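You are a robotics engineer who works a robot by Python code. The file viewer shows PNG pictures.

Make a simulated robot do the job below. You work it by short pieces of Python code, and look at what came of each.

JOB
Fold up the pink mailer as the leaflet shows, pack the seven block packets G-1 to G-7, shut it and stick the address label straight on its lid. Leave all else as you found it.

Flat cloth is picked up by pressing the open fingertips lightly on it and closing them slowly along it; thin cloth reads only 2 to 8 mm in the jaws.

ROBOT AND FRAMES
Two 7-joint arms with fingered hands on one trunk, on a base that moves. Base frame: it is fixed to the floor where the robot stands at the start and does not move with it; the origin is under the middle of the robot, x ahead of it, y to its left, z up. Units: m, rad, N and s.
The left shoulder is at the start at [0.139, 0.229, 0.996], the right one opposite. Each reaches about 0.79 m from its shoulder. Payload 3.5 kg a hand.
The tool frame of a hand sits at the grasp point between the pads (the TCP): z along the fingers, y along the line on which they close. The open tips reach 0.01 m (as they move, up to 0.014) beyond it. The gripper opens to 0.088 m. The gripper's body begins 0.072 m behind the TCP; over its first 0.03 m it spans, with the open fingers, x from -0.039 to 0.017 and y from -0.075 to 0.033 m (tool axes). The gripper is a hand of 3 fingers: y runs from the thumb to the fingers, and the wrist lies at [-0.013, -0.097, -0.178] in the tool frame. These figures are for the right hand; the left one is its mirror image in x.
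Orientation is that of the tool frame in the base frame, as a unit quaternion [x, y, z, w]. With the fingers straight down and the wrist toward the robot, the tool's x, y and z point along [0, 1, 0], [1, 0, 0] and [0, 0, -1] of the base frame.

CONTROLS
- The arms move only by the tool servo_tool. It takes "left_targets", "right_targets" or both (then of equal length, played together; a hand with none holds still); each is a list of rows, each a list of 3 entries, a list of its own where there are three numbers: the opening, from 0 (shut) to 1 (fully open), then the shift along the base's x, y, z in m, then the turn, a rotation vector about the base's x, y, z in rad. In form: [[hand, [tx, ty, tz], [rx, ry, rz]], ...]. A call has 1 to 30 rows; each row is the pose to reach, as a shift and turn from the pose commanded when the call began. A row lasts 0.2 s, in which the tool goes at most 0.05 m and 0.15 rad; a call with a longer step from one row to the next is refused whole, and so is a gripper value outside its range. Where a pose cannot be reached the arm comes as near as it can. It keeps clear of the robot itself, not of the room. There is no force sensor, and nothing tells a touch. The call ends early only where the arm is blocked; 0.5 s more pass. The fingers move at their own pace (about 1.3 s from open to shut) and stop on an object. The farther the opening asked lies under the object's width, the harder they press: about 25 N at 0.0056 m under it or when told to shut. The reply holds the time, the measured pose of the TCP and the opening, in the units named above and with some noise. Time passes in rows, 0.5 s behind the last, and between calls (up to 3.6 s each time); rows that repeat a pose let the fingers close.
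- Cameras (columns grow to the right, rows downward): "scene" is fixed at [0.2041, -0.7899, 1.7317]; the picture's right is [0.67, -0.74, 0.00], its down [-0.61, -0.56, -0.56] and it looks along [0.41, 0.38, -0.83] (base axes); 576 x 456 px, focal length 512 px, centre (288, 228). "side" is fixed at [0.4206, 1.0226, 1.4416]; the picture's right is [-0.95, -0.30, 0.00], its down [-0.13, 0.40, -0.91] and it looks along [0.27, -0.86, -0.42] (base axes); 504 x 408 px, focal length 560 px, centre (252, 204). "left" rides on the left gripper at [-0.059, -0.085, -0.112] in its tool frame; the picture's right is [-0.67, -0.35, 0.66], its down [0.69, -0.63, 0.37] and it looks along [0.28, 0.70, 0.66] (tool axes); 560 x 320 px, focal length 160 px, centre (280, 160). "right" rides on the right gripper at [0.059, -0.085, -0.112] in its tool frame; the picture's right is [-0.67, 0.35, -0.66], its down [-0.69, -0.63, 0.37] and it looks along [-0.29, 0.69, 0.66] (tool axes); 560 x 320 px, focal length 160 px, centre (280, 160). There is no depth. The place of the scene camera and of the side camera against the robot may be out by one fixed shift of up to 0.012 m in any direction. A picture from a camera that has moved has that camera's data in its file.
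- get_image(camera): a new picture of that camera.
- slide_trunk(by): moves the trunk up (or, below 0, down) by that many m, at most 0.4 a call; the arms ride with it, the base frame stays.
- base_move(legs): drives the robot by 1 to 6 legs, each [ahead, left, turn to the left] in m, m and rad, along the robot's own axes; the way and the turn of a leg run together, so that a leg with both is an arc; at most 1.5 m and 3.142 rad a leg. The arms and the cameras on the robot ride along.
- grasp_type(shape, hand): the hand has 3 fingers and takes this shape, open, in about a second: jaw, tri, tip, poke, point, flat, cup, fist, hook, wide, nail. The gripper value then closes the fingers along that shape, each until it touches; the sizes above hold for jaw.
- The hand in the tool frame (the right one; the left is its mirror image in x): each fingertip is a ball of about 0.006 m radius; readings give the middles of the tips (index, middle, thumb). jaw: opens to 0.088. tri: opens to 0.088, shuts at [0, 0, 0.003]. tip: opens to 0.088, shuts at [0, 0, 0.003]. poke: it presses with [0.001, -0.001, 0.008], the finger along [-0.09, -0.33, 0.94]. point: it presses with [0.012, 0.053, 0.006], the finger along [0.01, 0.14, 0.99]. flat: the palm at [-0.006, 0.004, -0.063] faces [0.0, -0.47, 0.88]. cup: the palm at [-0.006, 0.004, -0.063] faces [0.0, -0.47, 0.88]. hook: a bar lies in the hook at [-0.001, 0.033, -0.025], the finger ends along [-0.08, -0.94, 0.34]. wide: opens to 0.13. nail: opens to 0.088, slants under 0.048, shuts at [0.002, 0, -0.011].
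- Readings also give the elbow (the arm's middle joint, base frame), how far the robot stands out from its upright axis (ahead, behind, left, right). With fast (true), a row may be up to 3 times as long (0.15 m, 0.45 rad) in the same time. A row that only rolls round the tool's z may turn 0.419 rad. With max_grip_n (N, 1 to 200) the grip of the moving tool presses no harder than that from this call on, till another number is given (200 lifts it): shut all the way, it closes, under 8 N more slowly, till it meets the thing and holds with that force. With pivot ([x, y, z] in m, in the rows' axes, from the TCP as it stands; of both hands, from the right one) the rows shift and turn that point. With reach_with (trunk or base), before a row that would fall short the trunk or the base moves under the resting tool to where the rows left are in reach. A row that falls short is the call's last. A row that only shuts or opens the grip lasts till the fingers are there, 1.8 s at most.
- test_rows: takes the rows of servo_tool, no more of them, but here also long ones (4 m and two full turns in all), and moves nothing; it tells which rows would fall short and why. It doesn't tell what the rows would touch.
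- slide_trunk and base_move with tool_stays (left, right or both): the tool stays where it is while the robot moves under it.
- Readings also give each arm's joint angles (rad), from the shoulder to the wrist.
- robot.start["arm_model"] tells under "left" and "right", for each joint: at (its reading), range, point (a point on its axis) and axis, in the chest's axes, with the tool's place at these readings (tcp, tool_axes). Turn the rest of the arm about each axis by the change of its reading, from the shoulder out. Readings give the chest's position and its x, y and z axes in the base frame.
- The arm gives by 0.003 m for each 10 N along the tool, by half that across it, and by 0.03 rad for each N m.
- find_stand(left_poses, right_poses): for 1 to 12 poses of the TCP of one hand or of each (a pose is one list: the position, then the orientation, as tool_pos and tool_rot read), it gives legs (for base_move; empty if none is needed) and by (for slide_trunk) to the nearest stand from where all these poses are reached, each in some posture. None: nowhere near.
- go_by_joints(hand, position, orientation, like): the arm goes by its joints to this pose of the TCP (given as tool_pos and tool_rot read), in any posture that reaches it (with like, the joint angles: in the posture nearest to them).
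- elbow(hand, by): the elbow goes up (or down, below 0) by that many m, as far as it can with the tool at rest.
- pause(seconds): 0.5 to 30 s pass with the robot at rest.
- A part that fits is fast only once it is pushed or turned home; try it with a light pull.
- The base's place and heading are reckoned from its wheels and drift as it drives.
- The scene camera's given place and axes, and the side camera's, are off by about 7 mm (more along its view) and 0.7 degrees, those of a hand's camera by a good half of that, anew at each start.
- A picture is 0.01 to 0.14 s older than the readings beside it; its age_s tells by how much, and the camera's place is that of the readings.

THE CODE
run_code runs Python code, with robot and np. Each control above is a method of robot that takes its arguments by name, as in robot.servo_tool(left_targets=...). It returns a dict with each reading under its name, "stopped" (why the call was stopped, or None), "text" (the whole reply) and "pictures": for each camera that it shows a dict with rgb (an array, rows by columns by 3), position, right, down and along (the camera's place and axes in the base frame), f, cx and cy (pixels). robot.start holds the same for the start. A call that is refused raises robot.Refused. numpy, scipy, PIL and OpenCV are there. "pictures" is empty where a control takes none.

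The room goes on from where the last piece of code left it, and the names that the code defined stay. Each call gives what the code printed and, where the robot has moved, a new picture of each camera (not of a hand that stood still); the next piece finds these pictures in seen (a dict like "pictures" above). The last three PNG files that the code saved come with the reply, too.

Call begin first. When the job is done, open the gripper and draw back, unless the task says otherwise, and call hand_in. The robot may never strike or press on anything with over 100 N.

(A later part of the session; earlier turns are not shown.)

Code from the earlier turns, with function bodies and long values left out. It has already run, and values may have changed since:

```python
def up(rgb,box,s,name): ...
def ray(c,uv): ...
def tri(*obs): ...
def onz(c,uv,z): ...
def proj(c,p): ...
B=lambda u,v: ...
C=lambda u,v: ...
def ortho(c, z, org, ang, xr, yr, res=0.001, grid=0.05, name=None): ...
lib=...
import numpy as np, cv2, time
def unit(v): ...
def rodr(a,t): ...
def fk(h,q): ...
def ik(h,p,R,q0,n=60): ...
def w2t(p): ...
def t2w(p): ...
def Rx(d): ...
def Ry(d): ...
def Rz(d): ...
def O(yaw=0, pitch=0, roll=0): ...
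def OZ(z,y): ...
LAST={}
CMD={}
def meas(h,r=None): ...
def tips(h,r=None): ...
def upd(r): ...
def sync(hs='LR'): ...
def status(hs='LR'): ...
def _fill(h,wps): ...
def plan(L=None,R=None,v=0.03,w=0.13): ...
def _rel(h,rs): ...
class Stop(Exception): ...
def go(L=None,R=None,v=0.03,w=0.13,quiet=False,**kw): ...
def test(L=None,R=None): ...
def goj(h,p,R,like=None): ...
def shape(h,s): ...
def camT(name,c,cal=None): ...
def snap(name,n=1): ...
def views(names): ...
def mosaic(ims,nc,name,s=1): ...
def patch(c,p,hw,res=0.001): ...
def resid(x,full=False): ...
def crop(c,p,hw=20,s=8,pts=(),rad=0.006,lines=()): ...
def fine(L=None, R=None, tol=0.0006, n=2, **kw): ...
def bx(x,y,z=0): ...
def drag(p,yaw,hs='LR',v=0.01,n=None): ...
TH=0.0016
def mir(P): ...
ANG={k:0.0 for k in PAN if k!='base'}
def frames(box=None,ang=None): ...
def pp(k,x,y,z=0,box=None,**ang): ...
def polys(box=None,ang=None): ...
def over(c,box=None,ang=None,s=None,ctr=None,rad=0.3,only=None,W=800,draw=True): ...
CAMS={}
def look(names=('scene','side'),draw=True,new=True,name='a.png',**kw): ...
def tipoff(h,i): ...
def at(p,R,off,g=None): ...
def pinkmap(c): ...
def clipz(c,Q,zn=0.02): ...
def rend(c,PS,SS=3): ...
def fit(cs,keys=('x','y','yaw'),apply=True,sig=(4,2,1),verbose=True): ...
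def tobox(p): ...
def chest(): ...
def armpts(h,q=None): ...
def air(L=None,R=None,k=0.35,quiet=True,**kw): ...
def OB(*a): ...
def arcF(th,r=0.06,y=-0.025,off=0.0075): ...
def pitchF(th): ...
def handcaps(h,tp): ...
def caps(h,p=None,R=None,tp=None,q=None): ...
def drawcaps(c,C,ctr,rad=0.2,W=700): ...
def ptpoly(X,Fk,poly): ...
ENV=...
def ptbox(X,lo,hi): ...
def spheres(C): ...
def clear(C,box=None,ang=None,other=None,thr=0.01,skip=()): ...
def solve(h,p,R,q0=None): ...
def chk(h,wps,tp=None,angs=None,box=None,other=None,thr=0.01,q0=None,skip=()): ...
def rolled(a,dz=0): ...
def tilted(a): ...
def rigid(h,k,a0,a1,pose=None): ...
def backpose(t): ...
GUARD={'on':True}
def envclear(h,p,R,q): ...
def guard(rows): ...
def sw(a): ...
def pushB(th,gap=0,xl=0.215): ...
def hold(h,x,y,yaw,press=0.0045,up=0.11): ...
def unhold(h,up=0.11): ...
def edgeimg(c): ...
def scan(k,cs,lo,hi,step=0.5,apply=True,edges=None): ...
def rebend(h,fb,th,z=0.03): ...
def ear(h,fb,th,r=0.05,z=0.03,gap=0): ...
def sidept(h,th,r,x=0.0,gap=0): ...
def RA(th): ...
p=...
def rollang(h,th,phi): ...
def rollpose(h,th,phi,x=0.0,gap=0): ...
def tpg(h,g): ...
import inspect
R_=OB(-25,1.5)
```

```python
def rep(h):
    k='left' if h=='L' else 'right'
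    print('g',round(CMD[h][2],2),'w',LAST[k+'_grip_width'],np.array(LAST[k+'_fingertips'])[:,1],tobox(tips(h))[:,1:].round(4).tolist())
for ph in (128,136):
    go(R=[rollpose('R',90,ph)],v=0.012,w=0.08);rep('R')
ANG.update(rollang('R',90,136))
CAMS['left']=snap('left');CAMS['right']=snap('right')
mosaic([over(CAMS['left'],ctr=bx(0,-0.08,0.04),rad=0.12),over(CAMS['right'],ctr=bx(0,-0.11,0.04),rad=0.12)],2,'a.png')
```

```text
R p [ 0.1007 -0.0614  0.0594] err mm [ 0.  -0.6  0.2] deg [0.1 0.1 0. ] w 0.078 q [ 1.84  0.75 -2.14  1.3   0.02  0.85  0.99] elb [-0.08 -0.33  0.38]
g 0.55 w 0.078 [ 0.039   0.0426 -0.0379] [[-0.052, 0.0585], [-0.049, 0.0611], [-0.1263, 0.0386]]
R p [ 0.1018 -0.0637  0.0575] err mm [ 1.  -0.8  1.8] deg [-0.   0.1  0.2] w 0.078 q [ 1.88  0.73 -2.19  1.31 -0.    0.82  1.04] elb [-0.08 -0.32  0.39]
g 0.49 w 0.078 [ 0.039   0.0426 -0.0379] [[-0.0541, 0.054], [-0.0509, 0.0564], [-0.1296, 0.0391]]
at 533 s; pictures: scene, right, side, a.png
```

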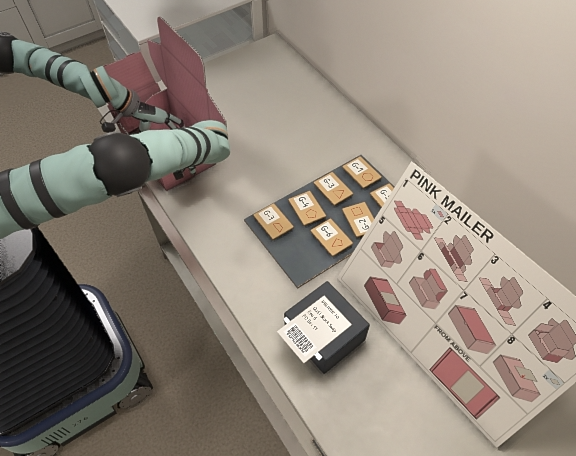

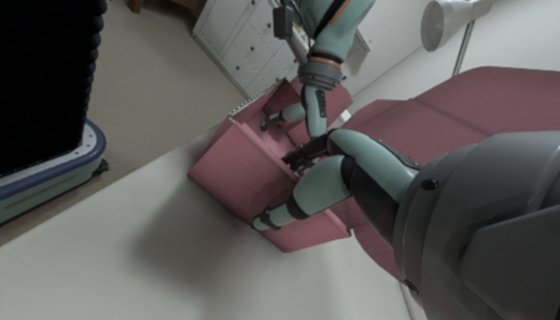

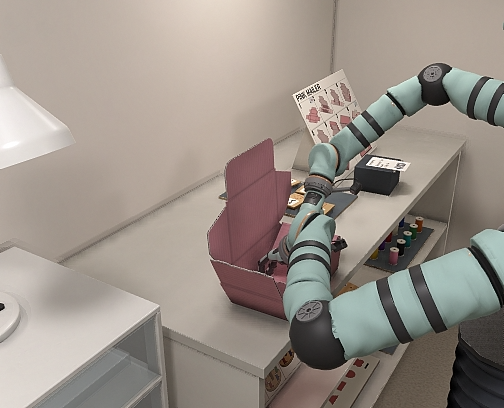

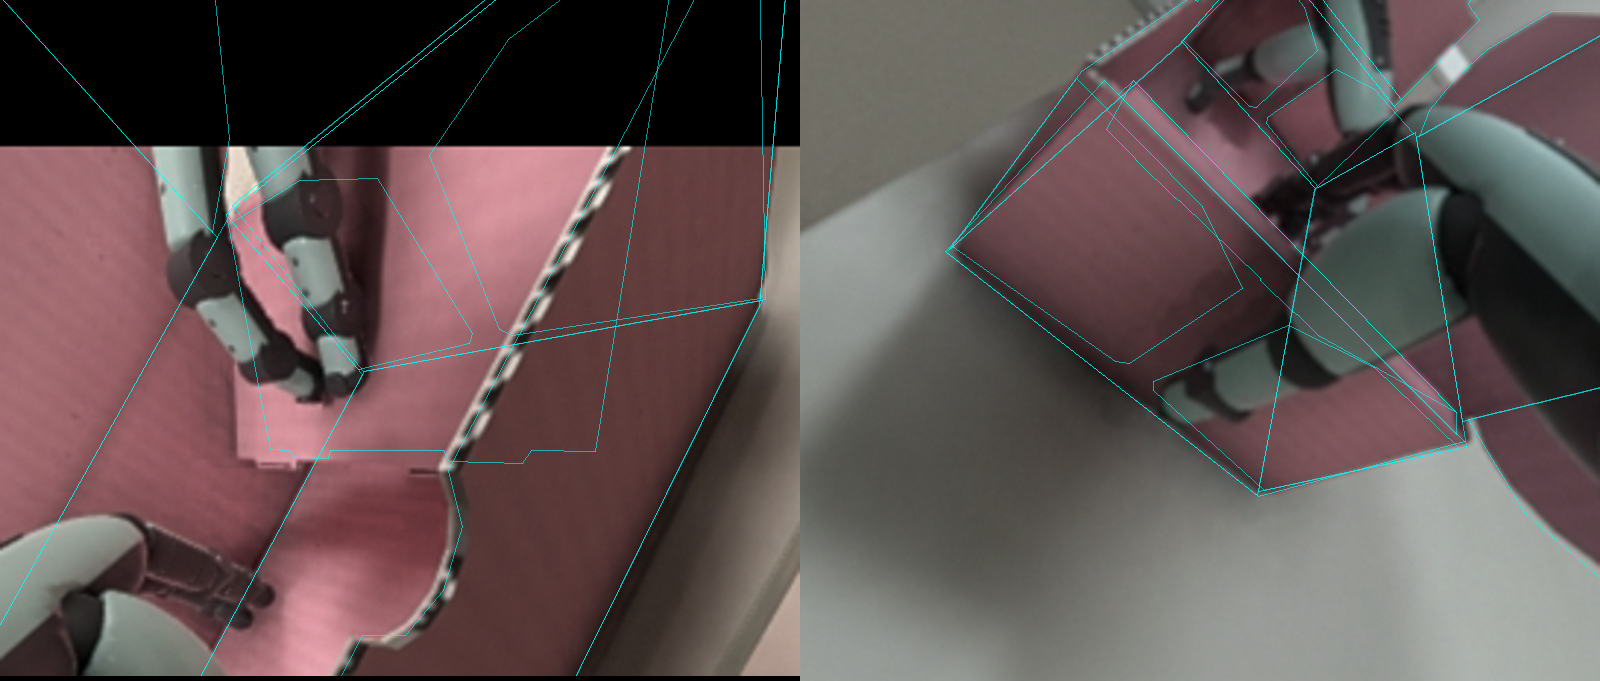

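```python
w=rollpose('R',90,136)
go(R=[w,w,w],max_grip_n=200);rep('R')
print(LAST['text'][:300])
```

```text
R p [ 0.1014 -0.0642  0.0556] err mm [ 0.5 -1.3 -0.1] deg [-0.   0.1  0.2] w 0.078 q [ 1.88  0.73 -2.19  1.3  -0.    0.83  1.04] elb [-0.07 -0.32  0.39]
g 0.49 w 0.078 [ 0.039   0.0426 -0.0379] [[-0.0546, 0.0521], [-0.0514, 0.0545], [-0.1301, 0.0372]]
time_s: 536.0
left_tool_pos: [0.6693, 0.063, 0.7909]
left_tool_rot: [0.893, 0.45, 0.008, 0.013]
left_grip_width: 0.0777
left_shape: jaw
left_fingertips: [[-0.005, 0.0492, 0.0021], [0.0087, 0.0502, 0.0041], [0.0, -0.047, 0.0]]
left_joint angles: [1.051, 0.703, -0.983, 1.768, 0.979, -1.367, 1.237]
lef
at 536 s; pictures: scene, side
```

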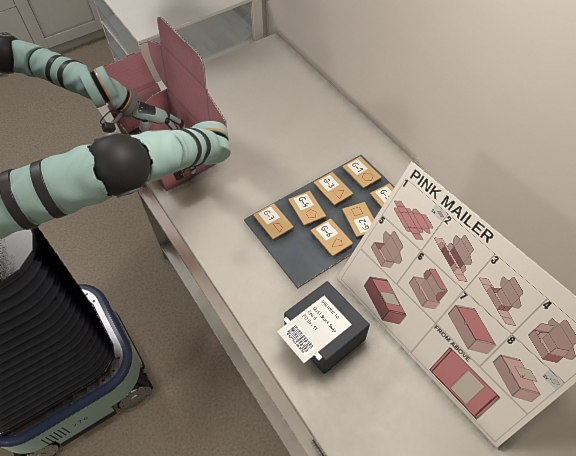

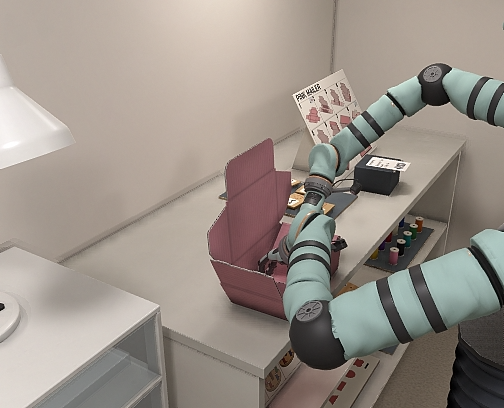

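```python
def fork(h,Fy,Fz,g,pit,x=0.0):
    s=1 if h=='L' else -1
    dist=0.012+0.088*g
    return at(bx(x,s*Fy,Fz),OB(-s*90,pit),[s*0.002,dist/2,0.0035],g)
def ft(h,phi,r):
    s=1 if h=='L' else -1
    Fp=tobox(pp('I'+h,0,s*(0.202+r),-(TH/2+0.0062),**rollang(h,90,phi)));return abs(Fp[1]),Fp[2]
print(ft('R',136,0.05),ft('R',130,0.05))
Fy,Fz=0.0545,0.054
go(R=[fork('R',Fy,Fz,0.93,12)]*3,v=0.012);rep('R')
go(R=[fork('R',Fy,Fz,g,12) for g in (0.88,0.83,0.78,0.73,0.68,0.68)],v=0.012);rep('R')
```

```text
(np.float64(0.06530679654393866), np.float64(0.05291819977621723)) (np.float64(0.06235123137110868), np.float64(0.05767831245323021))
R p [ 0.1008 -0.0736  0.0537] err mm [-0.5 -2.1 -0.2] deg [-0.3 -0.   0.1] w 0.0817 q [ 1.87  0.75 -2.19  1.31 -0.01  0.83  1.03] elb [-0.07 -0.32  0.39]
g 0.93 w 0.0817 [ 0.0486  0.0469 -0.0485] [[-0.0551, 0.0546], [-0.0567, 0.0541], [-0.1503, 0.0357]]
R p [ 0.1004 -0.0627  0.0571] err mm [-0.3 -2.   0.9] deg [-0.4  0.1  0.1] w 0.0727 q [ 1.88  0.73 -2.19  1.31 -0.    0.82  1.05] elb [-0.08 -0.31  0.39]
g 0.68 w 0.0727 [ 0.0414  0.0432 -0.0357] [[-0.0509, 0.0548], [-0.0494, 0.0564], [-0.1268, 0.0411]]
at 541 s; pictures: scene, right, side
```

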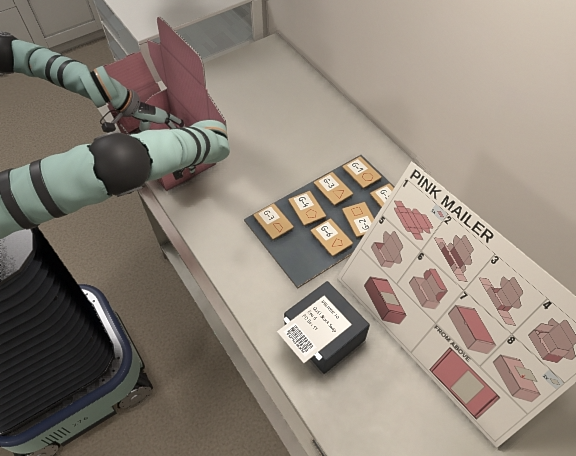

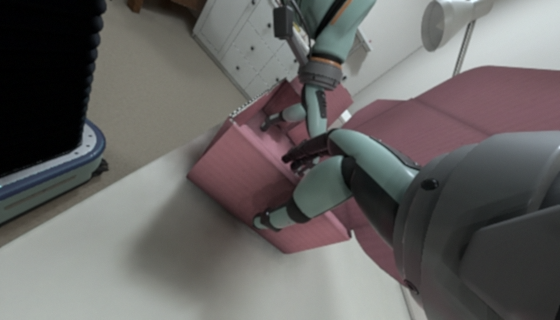

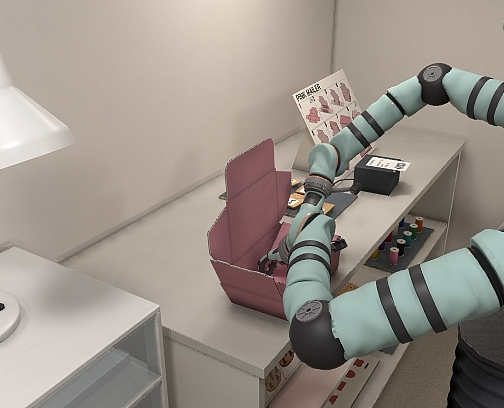

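```python
go(R=[fork('R',0.053,0.056,1.0,14)]*2+[fork('R',0.050,0.075,1.0,25),fork('R',0.052,0.10,1.0,35),fork('R',0.07,0.135,1.0,45),fork('R',0.12,0.16,1.0,45),fork('R',0.17,0.16,1.0,45)],v=0.02);rep('R')
ANG.update(rollang('R',70,80))
look(('scene','side','left','right'),rad=0.2,ctr=bx(0,-0.1,0.06))
```

```text
R p [ 0.1083 -0.1791  0.1326] err mm [ 1.4 -1.1 -0.8] deg [-0.1 -0.3 -0. ] w 0.083 q [ 1.56  1.04 -1.87  1.12 -0.08  1.54  0.57] elb [-0.12 -0.42  0.33]
g 1.0 w 0.083 [ 0.0495  0.0499 -0.0503] [[-0.1725, 0.1598], [-0.171, 0.1589], [-0.2436, 0.0898]]
at 548 s; pictures: scene, right, side, a.png
```

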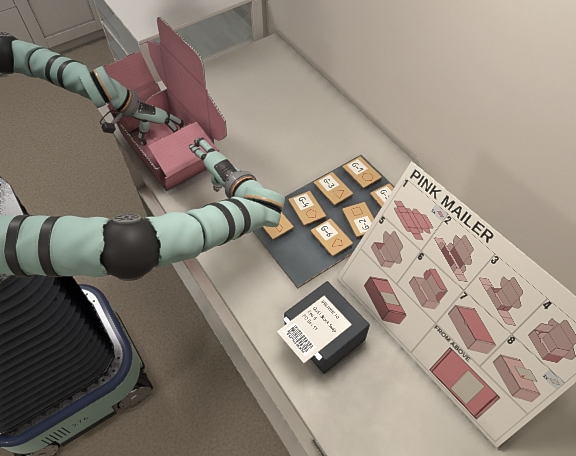

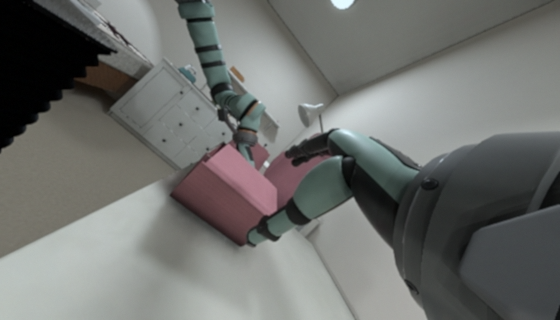

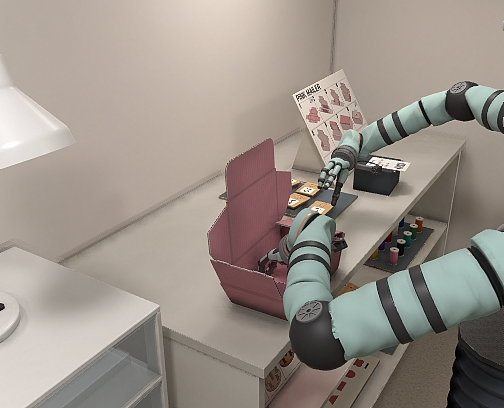

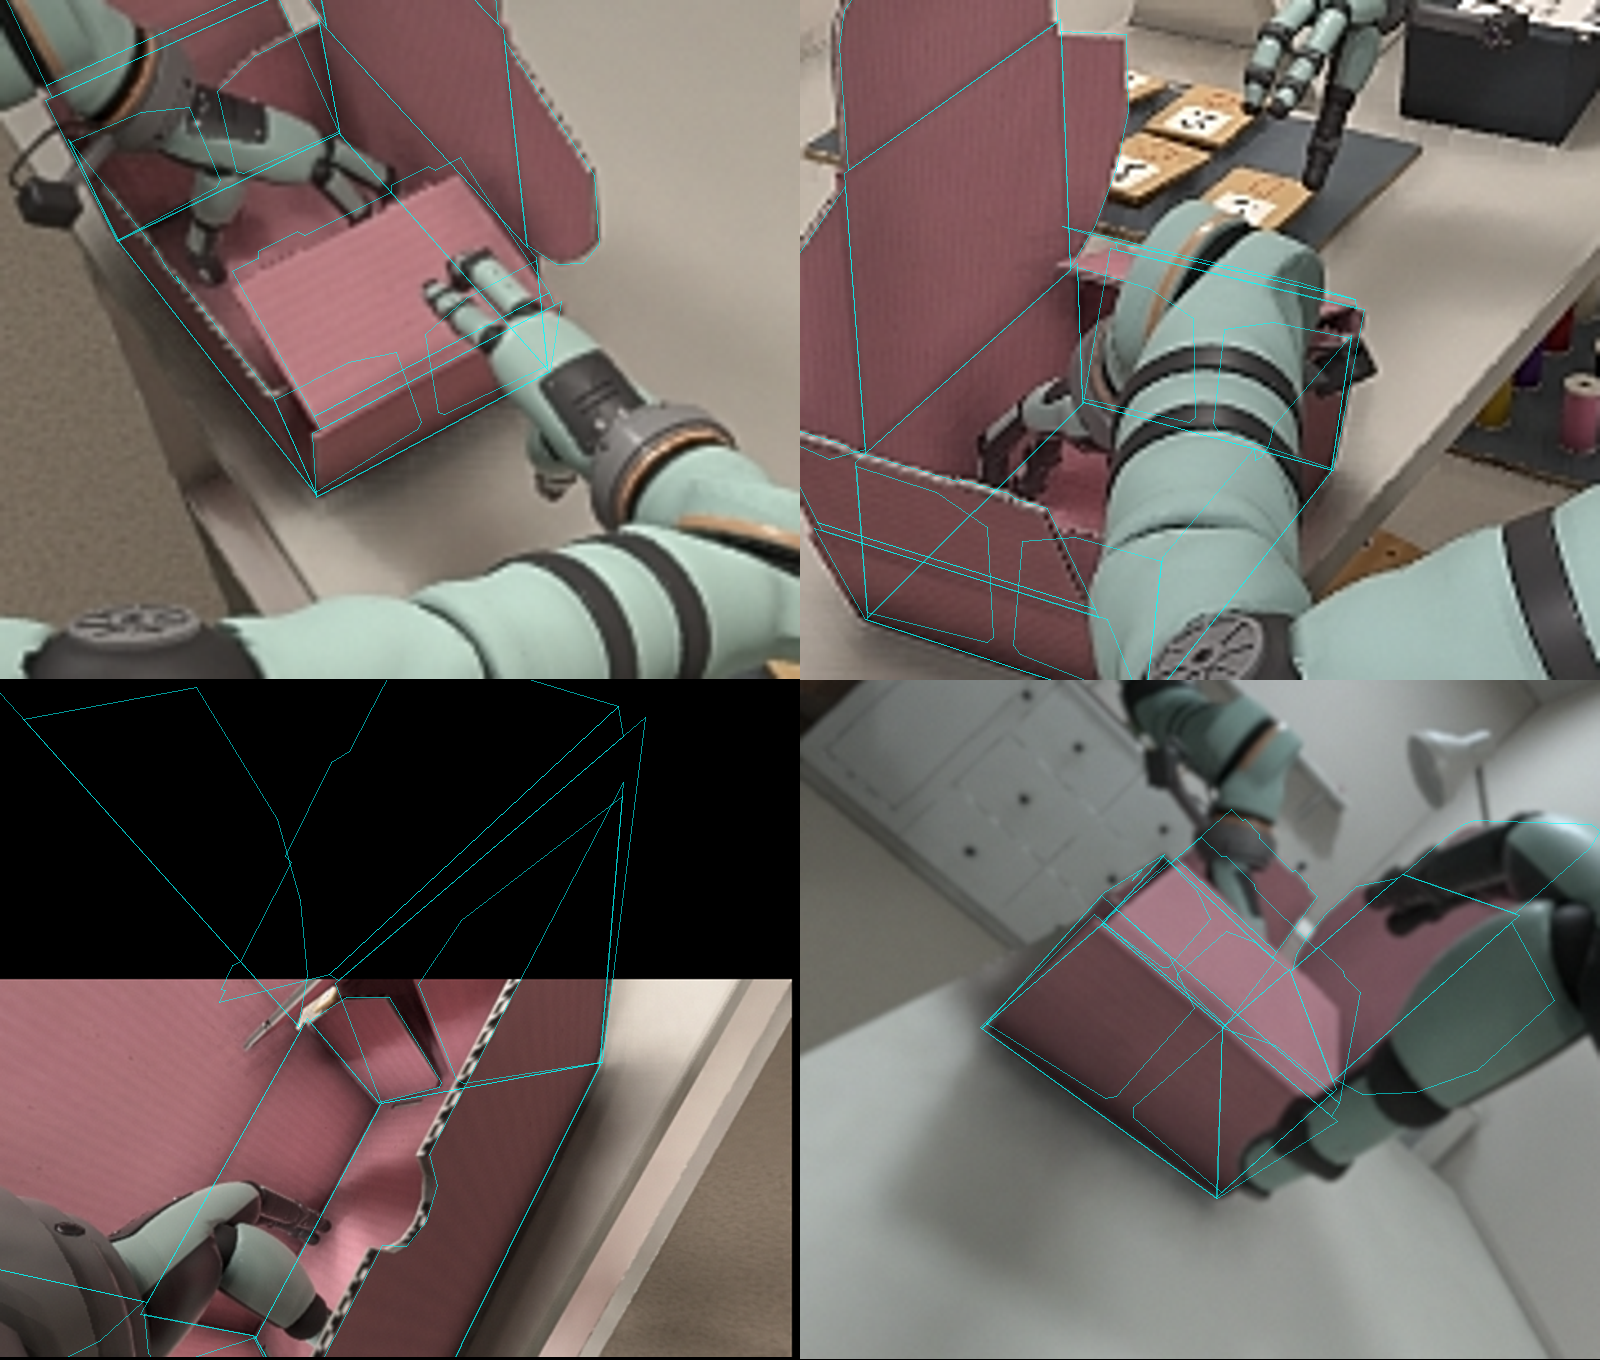

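```python
def fk(h,th,d,pit,g=0.227,out=0.0072,x=0.0,yaw=0):
    s=1 if h=='L' else -1
    t=np.radians(th);u=np.array([np.cos(t),np.sin(t)]);n=np.array([np.sin(t),-np.cos(t)])
    Tv=np.array([0.112,-0.0008])+u*(0.083-d)+n*out
    D=0.012+0.088*g
    return at(bx(x,s*Tv[0],Tv[1]),OB(-s*(90+yaw),pit),[0,-D/2-0.0005,0.004],g)
ANG.update(rollang('R',70,93))
path=[(70,-0.01,45,0.03),(70,0.004,45,0.012),(72,0.008,45,0.0072),(80,0.011,45,0.0072),(90,0.013,43,0.0072),(90,0.018,33,0.0072),(90,0.024,22,0.0072),(90,0.032,12,0.0072),(90,0.042,4,0.0072),(90,0.050,0,0.0072)]
W=[fk('R',a,b,c,out=o) for a,b,c,o in path]
for w in W:
    D=0.032;print(tobox(w[0]+w[1]@[0,D/2,0.004])[1:].round(4),tobox(w[0]+w[1]@[0,-D/2,0.004])[1:].round(4))
print(test(R=W)['text'])
p,R_,_=CMD['R'];go(R=[(p,R_,0.227)]*7);rep('R');print(LAST['right_fingertips'])
air(R=W[0],k=0.5,quiet=False)
```

```text
[-0.149   0.0993] [-0.1717  0.0767]
[-0.1273  0.0923] [-0.15    0.0697]
[-0.1191  0.0913] [-0.1417  0.0686]
[-0.1086  0.0918] [-0.1312  0.0692]
[-0.0954  0.0914] [-0.1188  0.0695]
[-0.092   0.0819] [-0.1188  0.0645]
[-0.0891  0.0704] [-0.1187  0.0584]
[-0.0874  0.057 ] [-0.1187  0.0503]
[-0.0868  0.0425] [-0.1187  0.0402]
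[-0.0867  0.0322] [-0.1187  0.0322]
every row is in reach
right fingertips at the last pose, as now bent (base frame): [[0.644, -0.019, 0.817], [0.658, -0.021, 0.815], [0.63, -0.118, 0.818]]
every row is in reach
right fingertips at the last pose, as now bent (base frame): [[0.644, -0.019, 0.817], [0.658, -0.021, 0.815], [0.63, -0.118, 0.818]]
Traceback (most recent call last):
  File "code102", line 13, in <module>
    p,R_,_=CMD['R'];go(R=[(p,R_,0.227)]*7);rep('R');print(LAST['right_fingertips'])
                    ~~^^^^^^^^^^^^^^^^^^^^
  File "code59", line 14, in guard
    q=LAST[HN[h]+'_joint angles'];d0=envclear(h,CMD[h][0],CMD[h][1],q)[0]
                                     ~~~~~~~~^^^^^^^^^^^^^^^^^^^^^^^^^
  File "code59", line 4, in envclear
    X,r,n=spheres(caps(h,p,R,None,q));out=(1,'')
                  ~~~~^^^^^^^^^^^^^^
  File "code24", line 6, in armpts
    c,R=chest();return c+fk(HN[h],LAST[HN[h]+'_joint angles'] if q is None else q)[2]@R.T
                         ~~^^^^^^^^^^^^^^^^^^^^^^^^^^^^^^^^^^^^^^^^^^^^^^^^^^^^^^^
TypeError: fk() missing 2 required positional arguments: 'd' and 'pit'
at 550 s; pictures: scene, side
```

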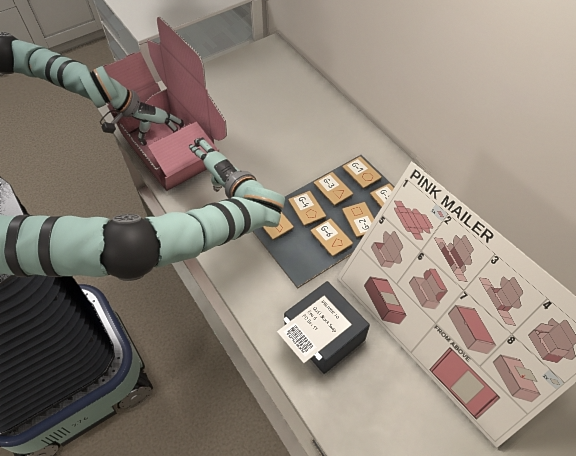

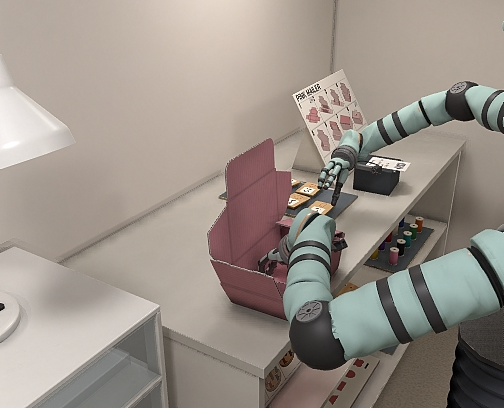

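```python
fkp=fk
import types,linecache,dis
G=globals()
def names(co):
    s=set(co.co_names)
    for c in co.co_consts:
        if isinstance(c,types.CodeType): s|=names(c)
    return s
for nm in ('fk','fork','ft','rep','path','W','seq','wps','w0','w1','w','D','s','p','R_','f','Fy','Fz','ph'):
    print(nm,[k for k,v in G.items() if isinstance(v,types.FunctionType) and nm in names(v.__code__)])
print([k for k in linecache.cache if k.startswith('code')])
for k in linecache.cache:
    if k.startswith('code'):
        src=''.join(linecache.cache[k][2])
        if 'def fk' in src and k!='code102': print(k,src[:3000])
print(sorted(k for k,v in G.items() if isinstance(v,types.FunctionType)))
```

```text
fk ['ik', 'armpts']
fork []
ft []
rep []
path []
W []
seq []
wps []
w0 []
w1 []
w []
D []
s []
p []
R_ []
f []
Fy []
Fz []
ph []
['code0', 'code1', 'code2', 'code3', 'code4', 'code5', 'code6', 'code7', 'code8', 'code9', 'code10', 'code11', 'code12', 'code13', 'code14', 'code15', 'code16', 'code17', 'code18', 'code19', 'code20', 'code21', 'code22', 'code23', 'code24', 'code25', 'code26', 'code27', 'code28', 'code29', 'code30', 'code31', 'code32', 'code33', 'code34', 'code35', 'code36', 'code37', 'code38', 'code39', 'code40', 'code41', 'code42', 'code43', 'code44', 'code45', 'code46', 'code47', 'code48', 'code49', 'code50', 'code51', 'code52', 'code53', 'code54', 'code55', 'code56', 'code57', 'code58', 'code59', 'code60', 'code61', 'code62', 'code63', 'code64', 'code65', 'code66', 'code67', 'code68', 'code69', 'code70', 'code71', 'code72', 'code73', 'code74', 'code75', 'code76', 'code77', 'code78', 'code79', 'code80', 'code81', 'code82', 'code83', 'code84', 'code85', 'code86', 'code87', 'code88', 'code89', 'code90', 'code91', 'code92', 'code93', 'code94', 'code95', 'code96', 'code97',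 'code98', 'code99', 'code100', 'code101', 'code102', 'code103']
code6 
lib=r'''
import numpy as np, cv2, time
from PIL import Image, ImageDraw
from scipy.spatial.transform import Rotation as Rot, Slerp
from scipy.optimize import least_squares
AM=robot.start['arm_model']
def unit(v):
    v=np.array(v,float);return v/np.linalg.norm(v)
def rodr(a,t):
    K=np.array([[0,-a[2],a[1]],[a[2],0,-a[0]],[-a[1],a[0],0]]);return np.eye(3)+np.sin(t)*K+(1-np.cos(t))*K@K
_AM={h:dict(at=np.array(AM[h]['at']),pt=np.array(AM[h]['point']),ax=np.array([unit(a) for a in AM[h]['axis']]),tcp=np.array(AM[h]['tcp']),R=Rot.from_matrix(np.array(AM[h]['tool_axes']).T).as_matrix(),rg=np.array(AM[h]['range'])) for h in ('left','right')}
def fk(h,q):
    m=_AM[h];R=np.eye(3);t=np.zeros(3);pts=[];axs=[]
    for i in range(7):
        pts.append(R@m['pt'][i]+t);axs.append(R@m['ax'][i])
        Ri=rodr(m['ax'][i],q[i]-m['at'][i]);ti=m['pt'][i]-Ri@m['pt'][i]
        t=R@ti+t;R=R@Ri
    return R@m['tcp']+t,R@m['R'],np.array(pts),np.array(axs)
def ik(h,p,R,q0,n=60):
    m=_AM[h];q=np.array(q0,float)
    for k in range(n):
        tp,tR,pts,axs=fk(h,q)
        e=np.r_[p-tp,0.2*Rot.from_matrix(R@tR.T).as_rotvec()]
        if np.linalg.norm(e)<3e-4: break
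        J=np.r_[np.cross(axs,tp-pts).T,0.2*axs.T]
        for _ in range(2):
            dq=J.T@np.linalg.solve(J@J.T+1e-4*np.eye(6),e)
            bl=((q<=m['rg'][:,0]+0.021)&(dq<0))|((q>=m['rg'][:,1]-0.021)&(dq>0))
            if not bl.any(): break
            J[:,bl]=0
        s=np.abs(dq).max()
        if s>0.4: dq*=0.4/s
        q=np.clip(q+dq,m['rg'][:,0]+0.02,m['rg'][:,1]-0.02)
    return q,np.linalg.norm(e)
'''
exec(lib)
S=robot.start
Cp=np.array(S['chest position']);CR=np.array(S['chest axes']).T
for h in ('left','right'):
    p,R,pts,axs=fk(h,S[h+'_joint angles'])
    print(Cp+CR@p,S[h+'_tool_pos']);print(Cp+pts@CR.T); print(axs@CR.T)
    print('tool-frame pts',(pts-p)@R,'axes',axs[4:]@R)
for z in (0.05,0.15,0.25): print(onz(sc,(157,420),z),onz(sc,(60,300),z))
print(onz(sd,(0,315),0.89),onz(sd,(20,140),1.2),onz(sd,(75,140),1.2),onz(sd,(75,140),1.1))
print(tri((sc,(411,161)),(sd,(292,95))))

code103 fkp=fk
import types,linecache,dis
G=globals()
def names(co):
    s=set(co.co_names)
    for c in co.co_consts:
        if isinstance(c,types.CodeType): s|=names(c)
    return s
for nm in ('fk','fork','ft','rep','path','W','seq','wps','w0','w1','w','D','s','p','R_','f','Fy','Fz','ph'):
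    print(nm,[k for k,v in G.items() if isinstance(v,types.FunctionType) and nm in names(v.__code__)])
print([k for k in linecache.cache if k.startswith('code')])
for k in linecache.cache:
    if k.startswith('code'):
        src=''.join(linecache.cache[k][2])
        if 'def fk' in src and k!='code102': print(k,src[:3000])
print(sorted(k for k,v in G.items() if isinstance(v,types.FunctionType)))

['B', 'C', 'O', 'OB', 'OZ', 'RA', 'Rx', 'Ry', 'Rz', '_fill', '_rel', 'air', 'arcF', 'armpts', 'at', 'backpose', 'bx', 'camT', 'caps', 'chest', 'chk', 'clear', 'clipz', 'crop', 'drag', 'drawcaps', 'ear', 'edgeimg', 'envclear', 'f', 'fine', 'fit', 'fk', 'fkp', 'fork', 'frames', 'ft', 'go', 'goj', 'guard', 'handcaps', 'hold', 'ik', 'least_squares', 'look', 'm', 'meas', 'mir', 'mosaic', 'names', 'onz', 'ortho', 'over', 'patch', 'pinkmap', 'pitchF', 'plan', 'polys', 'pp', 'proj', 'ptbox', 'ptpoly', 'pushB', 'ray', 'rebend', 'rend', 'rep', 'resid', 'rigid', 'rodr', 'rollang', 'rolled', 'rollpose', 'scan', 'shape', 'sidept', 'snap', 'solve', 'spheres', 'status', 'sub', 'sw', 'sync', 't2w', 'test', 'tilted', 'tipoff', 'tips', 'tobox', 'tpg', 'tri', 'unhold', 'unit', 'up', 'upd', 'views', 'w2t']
at 550 s; pictures: none, as the robot has not moved
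```

```python
i=lib.index('def fk');j=lib.index('def ik');exec(lib[i:j])
import re
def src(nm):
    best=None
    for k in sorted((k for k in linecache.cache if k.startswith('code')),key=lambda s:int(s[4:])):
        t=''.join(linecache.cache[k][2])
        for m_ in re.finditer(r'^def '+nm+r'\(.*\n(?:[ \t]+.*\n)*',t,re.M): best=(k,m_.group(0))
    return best
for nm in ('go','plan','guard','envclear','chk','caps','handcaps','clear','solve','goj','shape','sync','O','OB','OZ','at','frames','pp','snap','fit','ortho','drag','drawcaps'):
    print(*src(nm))
print(ENV,GUARD)
```

```text
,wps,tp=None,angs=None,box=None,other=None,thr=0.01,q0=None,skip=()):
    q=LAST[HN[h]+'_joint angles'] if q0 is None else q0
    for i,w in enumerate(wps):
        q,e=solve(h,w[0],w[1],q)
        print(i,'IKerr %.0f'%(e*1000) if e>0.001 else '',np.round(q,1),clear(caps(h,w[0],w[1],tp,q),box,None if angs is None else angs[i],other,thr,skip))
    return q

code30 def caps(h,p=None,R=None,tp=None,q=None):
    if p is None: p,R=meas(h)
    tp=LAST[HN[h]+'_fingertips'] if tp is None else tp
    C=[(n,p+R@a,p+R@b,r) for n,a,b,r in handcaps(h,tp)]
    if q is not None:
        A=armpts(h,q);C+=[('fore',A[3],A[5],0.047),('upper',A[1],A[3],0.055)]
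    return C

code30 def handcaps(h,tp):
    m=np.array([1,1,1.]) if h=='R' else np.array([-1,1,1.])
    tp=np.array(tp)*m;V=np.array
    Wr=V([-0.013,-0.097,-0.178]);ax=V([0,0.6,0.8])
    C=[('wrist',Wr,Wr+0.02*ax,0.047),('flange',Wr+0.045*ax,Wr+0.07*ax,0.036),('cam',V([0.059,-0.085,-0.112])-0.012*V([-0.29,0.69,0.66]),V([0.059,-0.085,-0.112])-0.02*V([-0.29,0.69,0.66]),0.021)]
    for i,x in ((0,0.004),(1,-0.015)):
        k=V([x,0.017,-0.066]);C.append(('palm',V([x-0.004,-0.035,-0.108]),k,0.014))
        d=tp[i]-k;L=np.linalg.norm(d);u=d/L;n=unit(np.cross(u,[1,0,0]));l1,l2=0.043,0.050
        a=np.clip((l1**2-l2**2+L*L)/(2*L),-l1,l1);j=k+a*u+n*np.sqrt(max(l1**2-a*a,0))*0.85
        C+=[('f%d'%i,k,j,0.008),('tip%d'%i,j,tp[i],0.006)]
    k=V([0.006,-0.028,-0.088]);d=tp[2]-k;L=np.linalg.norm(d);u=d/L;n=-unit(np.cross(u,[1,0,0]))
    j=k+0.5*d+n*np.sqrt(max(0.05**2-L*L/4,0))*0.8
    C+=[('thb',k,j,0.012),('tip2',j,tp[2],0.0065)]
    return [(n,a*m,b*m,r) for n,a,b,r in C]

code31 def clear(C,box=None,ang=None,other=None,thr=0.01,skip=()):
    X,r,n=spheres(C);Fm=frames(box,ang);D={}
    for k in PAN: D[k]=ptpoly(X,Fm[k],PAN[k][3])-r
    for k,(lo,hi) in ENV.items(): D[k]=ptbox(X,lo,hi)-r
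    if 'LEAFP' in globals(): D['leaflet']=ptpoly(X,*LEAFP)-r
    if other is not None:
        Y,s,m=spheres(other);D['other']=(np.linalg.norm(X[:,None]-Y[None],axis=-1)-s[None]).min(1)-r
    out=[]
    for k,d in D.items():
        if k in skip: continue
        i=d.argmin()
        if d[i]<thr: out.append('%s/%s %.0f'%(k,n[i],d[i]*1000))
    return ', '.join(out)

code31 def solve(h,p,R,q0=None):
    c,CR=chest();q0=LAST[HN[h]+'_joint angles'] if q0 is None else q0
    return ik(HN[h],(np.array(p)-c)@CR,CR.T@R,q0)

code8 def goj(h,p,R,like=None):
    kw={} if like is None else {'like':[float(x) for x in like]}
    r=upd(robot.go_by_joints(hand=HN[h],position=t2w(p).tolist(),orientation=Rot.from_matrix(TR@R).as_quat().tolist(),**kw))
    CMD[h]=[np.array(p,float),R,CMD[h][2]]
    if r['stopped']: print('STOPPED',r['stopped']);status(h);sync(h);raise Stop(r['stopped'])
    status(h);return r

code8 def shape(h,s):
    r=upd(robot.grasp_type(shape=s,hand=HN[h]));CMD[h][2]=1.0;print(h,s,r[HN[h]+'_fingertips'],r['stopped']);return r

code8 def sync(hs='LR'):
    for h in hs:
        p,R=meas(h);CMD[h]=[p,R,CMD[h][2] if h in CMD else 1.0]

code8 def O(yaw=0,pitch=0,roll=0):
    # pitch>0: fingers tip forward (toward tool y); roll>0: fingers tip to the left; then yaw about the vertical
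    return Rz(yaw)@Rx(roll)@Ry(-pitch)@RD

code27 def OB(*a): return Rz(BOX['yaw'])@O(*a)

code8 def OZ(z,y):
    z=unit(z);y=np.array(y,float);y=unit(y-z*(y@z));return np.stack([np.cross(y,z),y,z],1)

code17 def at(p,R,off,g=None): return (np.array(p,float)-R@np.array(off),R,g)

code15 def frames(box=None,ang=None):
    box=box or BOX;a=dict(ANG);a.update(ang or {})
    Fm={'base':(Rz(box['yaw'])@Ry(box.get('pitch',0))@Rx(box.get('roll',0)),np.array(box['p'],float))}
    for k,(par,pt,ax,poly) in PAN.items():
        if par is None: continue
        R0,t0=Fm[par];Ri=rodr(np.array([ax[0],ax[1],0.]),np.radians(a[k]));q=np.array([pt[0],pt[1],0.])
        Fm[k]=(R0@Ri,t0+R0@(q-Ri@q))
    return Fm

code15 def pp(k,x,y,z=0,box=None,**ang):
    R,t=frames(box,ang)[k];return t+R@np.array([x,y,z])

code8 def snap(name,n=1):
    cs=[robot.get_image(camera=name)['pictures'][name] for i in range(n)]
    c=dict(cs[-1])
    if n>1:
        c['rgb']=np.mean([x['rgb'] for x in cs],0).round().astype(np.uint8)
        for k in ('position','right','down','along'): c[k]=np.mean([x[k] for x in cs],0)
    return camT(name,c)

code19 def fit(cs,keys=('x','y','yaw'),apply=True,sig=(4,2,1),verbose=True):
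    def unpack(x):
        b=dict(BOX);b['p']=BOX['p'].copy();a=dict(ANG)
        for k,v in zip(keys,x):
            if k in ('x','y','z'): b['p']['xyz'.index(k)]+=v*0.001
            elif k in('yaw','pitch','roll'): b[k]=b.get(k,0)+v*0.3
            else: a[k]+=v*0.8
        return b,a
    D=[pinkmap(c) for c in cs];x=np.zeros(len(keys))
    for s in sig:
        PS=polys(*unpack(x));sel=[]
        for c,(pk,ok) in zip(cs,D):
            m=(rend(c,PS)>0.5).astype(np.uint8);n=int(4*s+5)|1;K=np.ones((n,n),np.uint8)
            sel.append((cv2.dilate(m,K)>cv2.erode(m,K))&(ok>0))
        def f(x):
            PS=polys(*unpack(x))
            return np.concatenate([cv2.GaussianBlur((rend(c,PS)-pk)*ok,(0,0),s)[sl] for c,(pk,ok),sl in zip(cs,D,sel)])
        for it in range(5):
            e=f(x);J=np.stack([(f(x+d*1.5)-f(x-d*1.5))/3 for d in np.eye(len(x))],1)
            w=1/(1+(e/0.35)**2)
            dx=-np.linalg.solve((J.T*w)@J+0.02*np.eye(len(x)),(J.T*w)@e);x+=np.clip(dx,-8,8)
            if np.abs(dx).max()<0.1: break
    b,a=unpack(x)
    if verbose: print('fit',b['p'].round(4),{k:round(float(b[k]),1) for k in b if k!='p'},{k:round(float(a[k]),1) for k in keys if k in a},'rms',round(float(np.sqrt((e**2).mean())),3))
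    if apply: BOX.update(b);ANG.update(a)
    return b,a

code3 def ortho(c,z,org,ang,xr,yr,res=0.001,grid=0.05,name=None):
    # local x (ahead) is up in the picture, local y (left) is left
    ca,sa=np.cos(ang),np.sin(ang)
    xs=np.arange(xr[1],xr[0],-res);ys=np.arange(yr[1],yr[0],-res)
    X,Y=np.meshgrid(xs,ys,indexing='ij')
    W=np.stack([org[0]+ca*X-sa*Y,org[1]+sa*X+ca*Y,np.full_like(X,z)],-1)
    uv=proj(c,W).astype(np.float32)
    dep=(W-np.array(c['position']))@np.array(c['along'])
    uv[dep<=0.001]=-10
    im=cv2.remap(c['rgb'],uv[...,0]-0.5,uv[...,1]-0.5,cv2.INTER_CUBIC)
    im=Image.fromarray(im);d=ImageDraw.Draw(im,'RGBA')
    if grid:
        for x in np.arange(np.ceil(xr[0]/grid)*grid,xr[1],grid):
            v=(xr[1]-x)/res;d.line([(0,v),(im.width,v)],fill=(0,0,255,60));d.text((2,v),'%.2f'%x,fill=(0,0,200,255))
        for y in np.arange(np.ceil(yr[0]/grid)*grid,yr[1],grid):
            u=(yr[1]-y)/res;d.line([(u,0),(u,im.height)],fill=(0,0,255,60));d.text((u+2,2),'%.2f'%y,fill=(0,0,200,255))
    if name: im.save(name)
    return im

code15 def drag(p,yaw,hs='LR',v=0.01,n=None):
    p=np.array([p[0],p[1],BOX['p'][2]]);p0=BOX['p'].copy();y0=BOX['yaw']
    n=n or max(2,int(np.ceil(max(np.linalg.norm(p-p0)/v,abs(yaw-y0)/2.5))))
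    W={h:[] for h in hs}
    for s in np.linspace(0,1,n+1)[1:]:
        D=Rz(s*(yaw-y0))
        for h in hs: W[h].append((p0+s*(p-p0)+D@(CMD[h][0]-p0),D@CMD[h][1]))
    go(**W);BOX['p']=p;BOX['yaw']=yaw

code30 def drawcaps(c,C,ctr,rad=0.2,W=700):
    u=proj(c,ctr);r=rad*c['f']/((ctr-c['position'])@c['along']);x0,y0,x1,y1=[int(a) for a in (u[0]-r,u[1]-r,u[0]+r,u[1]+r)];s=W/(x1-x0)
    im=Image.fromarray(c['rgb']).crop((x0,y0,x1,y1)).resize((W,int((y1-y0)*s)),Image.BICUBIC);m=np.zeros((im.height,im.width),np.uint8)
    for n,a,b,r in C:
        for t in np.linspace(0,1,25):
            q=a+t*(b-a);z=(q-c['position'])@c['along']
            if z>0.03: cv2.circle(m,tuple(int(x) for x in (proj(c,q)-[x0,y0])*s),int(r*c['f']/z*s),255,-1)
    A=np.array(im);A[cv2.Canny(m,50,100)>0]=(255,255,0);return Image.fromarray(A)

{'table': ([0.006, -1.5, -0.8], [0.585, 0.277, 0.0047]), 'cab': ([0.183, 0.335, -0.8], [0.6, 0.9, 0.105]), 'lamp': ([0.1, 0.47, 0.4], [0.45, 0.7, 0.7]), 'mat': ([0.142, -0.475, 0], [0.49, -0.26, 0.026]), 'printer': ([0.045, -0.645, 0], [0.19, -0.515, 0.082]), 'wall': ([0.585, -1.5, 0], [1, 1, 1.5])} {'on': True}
at 550 s; pictures: none, as the robot has not moved
```

```python
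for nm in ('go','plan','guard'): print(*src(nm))
p,R_,_=CMD['R'];go(R=[(p,R_,0.227)]*7);rep('R');print(LAST['right_fingertips'])
air(R=W[0],k=0.5,quiet=False)
for w,(a,b,c,o) in list(zip(W,path))[4:]:
    print(clear(caps('R',w[0],w[1]),ang=rollang('R',90,{0.013:92,0.018:110,0.024:130,0.032:148,0.042:160,0.05:166}[b]),other=caps('L'),thr=0.005))
```

```text
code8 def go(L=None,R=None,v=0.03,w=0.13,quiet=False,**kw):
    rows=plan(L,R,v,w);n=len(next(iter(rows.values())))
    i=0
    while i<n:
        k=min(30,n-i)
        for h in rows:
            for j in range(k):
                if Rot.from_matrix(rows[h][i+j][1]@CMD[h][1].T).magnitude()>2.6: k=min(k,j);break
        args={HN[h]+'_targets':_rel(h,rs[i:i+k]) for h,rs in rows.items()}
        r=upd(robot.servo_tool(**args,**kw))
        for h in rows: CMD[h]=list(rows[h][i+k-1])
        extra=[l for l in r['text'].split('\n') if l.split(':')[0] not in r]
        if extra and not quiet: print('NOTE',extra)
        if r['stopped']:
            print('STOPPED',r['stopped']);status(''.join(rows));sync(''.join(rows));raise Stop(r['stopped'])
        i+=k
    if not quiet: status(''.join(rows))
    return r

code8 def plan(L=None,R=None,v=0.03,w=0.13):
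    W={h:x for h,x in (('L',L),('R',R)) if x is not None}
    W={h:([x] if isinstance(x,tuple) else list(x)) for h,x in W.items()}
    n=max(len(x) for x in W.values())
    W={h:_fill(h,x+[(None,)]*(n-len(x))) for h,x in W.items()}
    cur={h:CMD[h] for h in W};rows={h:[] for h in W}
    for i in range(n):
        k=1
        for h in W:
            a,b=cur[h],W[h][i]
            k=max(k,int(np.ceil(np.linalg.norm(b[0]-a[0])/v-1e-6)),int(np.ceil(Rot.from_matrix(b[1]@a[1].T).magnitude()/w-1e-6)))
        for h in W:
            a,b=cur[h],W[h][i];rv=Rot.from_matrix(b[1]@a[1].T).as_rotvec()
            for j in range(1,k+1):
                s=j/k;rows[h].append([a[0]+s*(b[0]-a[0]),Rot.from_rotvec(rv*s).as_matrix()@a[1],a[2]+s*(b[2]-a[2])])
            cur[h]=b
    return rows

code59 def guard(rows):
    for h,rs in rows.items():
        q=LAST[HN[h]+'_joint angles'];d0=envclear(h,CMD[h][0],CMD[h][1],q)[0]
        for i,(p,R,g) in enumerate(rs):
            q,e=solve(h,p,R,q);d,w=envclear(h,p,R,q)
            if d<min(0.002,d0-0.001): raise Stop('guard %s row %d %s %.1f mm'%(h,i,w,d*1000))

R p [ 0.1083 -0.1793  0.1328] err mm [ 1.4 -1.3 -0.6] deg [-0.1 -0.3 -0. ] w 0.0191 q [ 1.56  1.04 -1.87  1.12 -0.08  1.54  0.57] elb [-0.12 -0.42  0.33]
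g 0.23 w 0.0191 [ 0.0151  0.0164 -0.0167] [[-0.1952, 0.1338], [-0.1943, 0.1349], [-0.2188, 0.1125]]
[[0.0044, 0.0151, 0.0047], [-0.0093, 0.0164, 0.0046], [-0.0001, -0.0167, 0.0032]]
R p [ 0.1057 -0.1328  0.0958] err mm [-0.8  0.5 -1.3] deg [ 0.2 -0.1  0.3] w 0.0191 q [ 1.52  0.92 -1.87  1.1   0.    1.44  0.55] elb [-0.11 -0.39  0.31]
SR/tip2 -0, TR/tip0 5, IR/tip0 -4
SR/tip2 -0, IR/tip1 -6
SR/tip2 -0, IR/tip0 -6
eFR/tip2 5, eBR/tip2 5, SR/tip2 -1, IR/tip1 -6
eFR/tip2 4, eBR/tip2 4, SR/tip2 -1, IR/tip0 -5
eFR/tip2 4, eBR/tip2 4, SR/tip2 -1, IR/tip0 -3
at 556 s; pictures: scene, right, side
```

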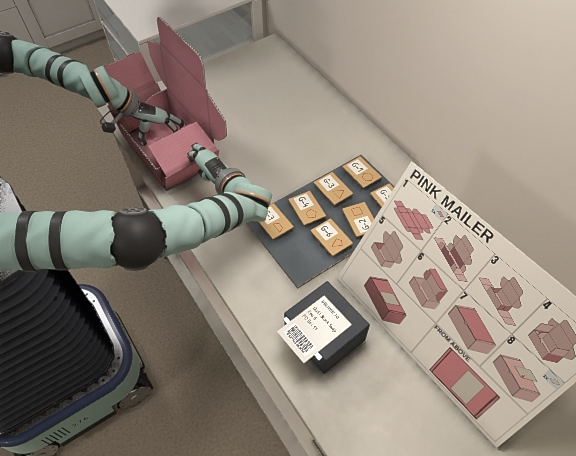

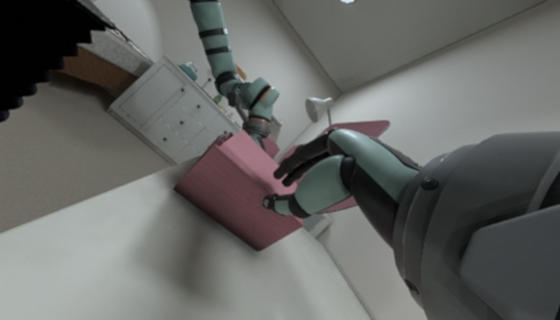

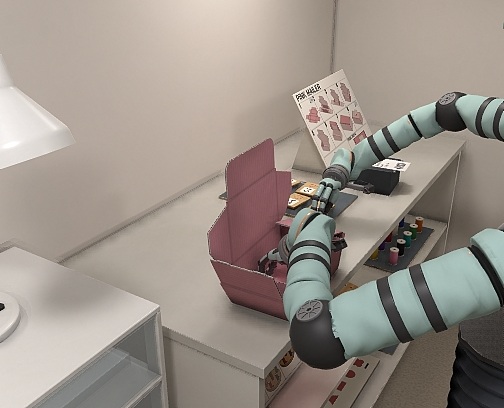

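```python
go(R=W[1:5],v=0.008,w=0.06);rep('R')
go(R=W[5:7],v=0.005,w=0.06);rep('R')
ANG.update(rollang('R',90,140))
CAMS['left']=snap('left');CAMS['right']=snap('right')
mosaic([over(CAMS['left'],ctr=bx(0,-0.08,0.04),rad=0.12),over(CAMS['right'],ctr=bx(0,-0.11,0.04),rad=0.12)],2,'a.png')
```

```text
R p [ 0.104  -0.0807  0.0911] err mm [ 0.3 -0.6  1.4] deg [-0.4 -0.2  0.1] w 0.0192 q [ 1.56  0.86 -1.86  1.17  0.06  1.24  0.63] elb [-0.1  -0.38  0.31]
g 0.23 w 0.0192 [ 0.0151  0.0163 -0.0167] [[-0.0962, 0.0916], [-0.0958, 0.093], [-0.1206, 0.0712]]
R p [ 0.1049 -0.0751  0.0778] err mm [1.4 0.5 3.4] deg [ 0.2 -0.3  0.2] w 0.0209 q [ 1.79  0.83 -2.08  1.28  0.02  0.96  0.89] elb [-0.08 -0.35  0.37]
g 0.23 w 0.0209 [ 0.0173  0.0169 -0.0167] [[-0.0878, 0.0753], [-0.0878, 0.0745], [-0.1192, 0.0623]]
at 562 s; pictures: scene, right, side, a.png
```

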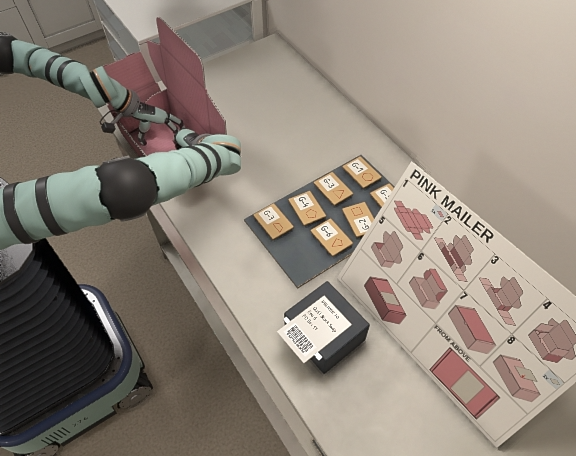

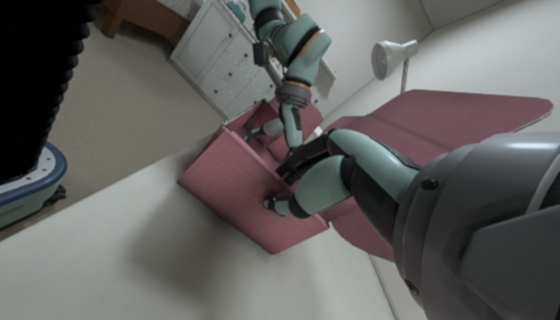

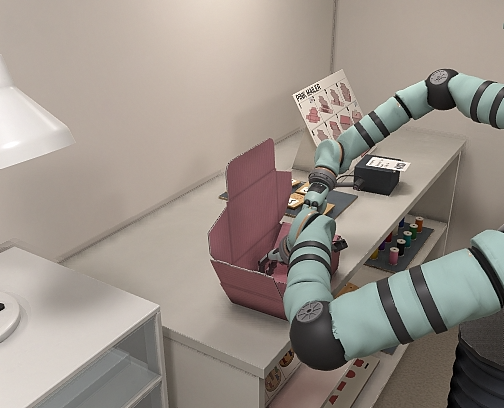

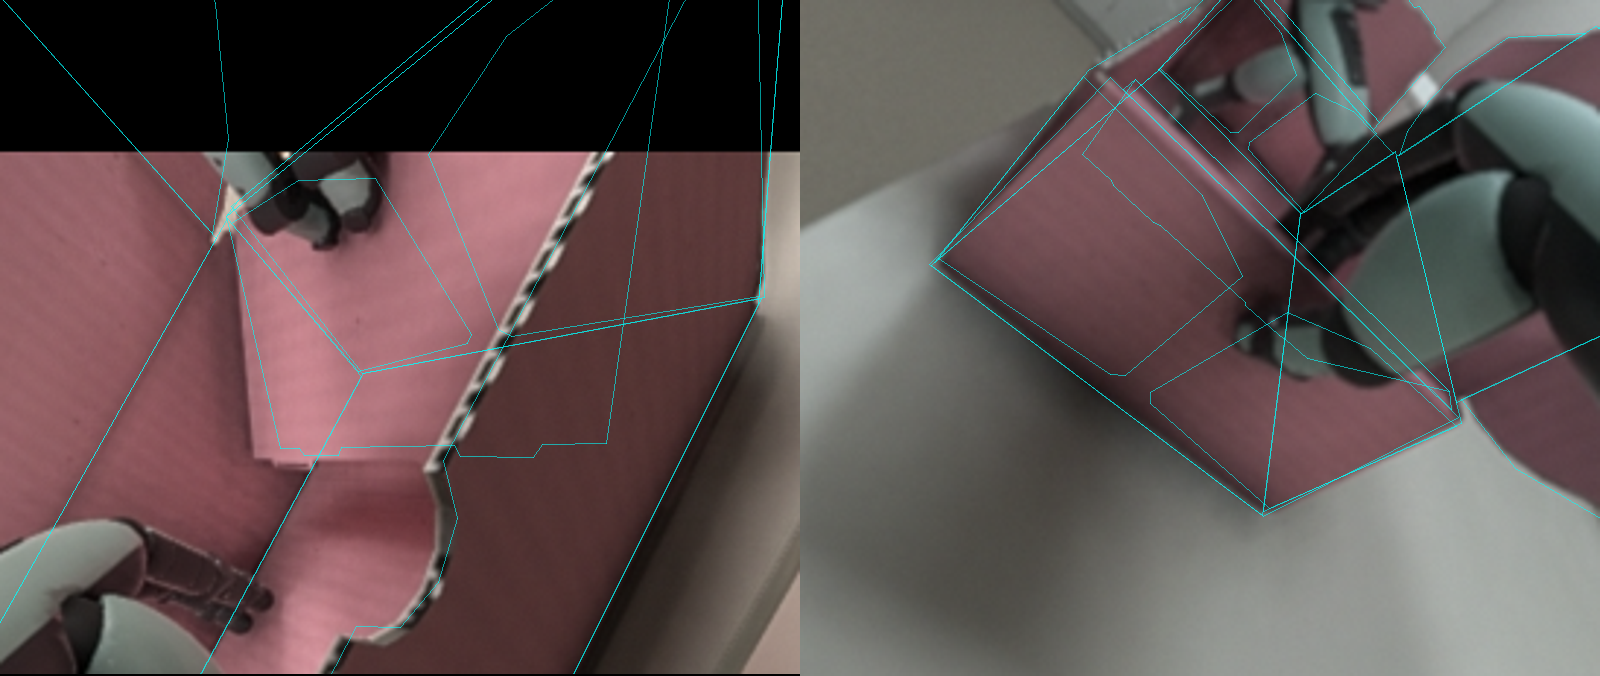

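```python
def two(side='R',rad=0.12,draw=True):
    s=1 if side=='L' else -1
    CAMS['left']=snap('left');CAMS['right']=snap('right')
    mosaic([over(CAMS['left'],ctr=bx(0,s*0.09,0.03),rad=rad,draw=draw),over(CAMS['right'],ctr=bx(0,s*0.1,0.04),rad=rad,draw=draw)],2,'a.png')
go(R=W[7:8],v=0.004,w=0.05);rep('R')
go(R=W[8:9],v=0.004,w=0.05);rep('R')
ANG.update(rollang('R',90,160))
two()
```

```text
R p [ 0.104  -0.0748  0.0681] err mm [ 0.5 -0.7  4.3] deg [ 0.  -0.2  0.3] w 0.0197 q [ 1.9   0.76 -2.19  1.31 -0.02  0.86  1.04] elb [-0.08 -0.32  0.39]
g 0.23 w 0.0197 [ 0.0158  0.0146 -0.0167] [[-0.0886, 0.0624], [-0.0897, 0.0623], [-0.1203, 0.0552]]
R p [ 0.1024 -0.0722  0.0536] err mm [-1.  1.  2.] deg [ 0.1 -0.2  0.5] w 0.0203 q [ 1.96  0.68 -2.28  1.31 -0.06  0.79  1.15] elb [-0.07 -0.3   0.41]
g 0.23 w 0.0203 [ 0.0158  0.0158 -0.0167] [[-0.086, 0.0447], [-0.0859, 0.0455], [-0.1184, 0.0429]]
at 567 s; pictures: scene, right, side, a.png
```

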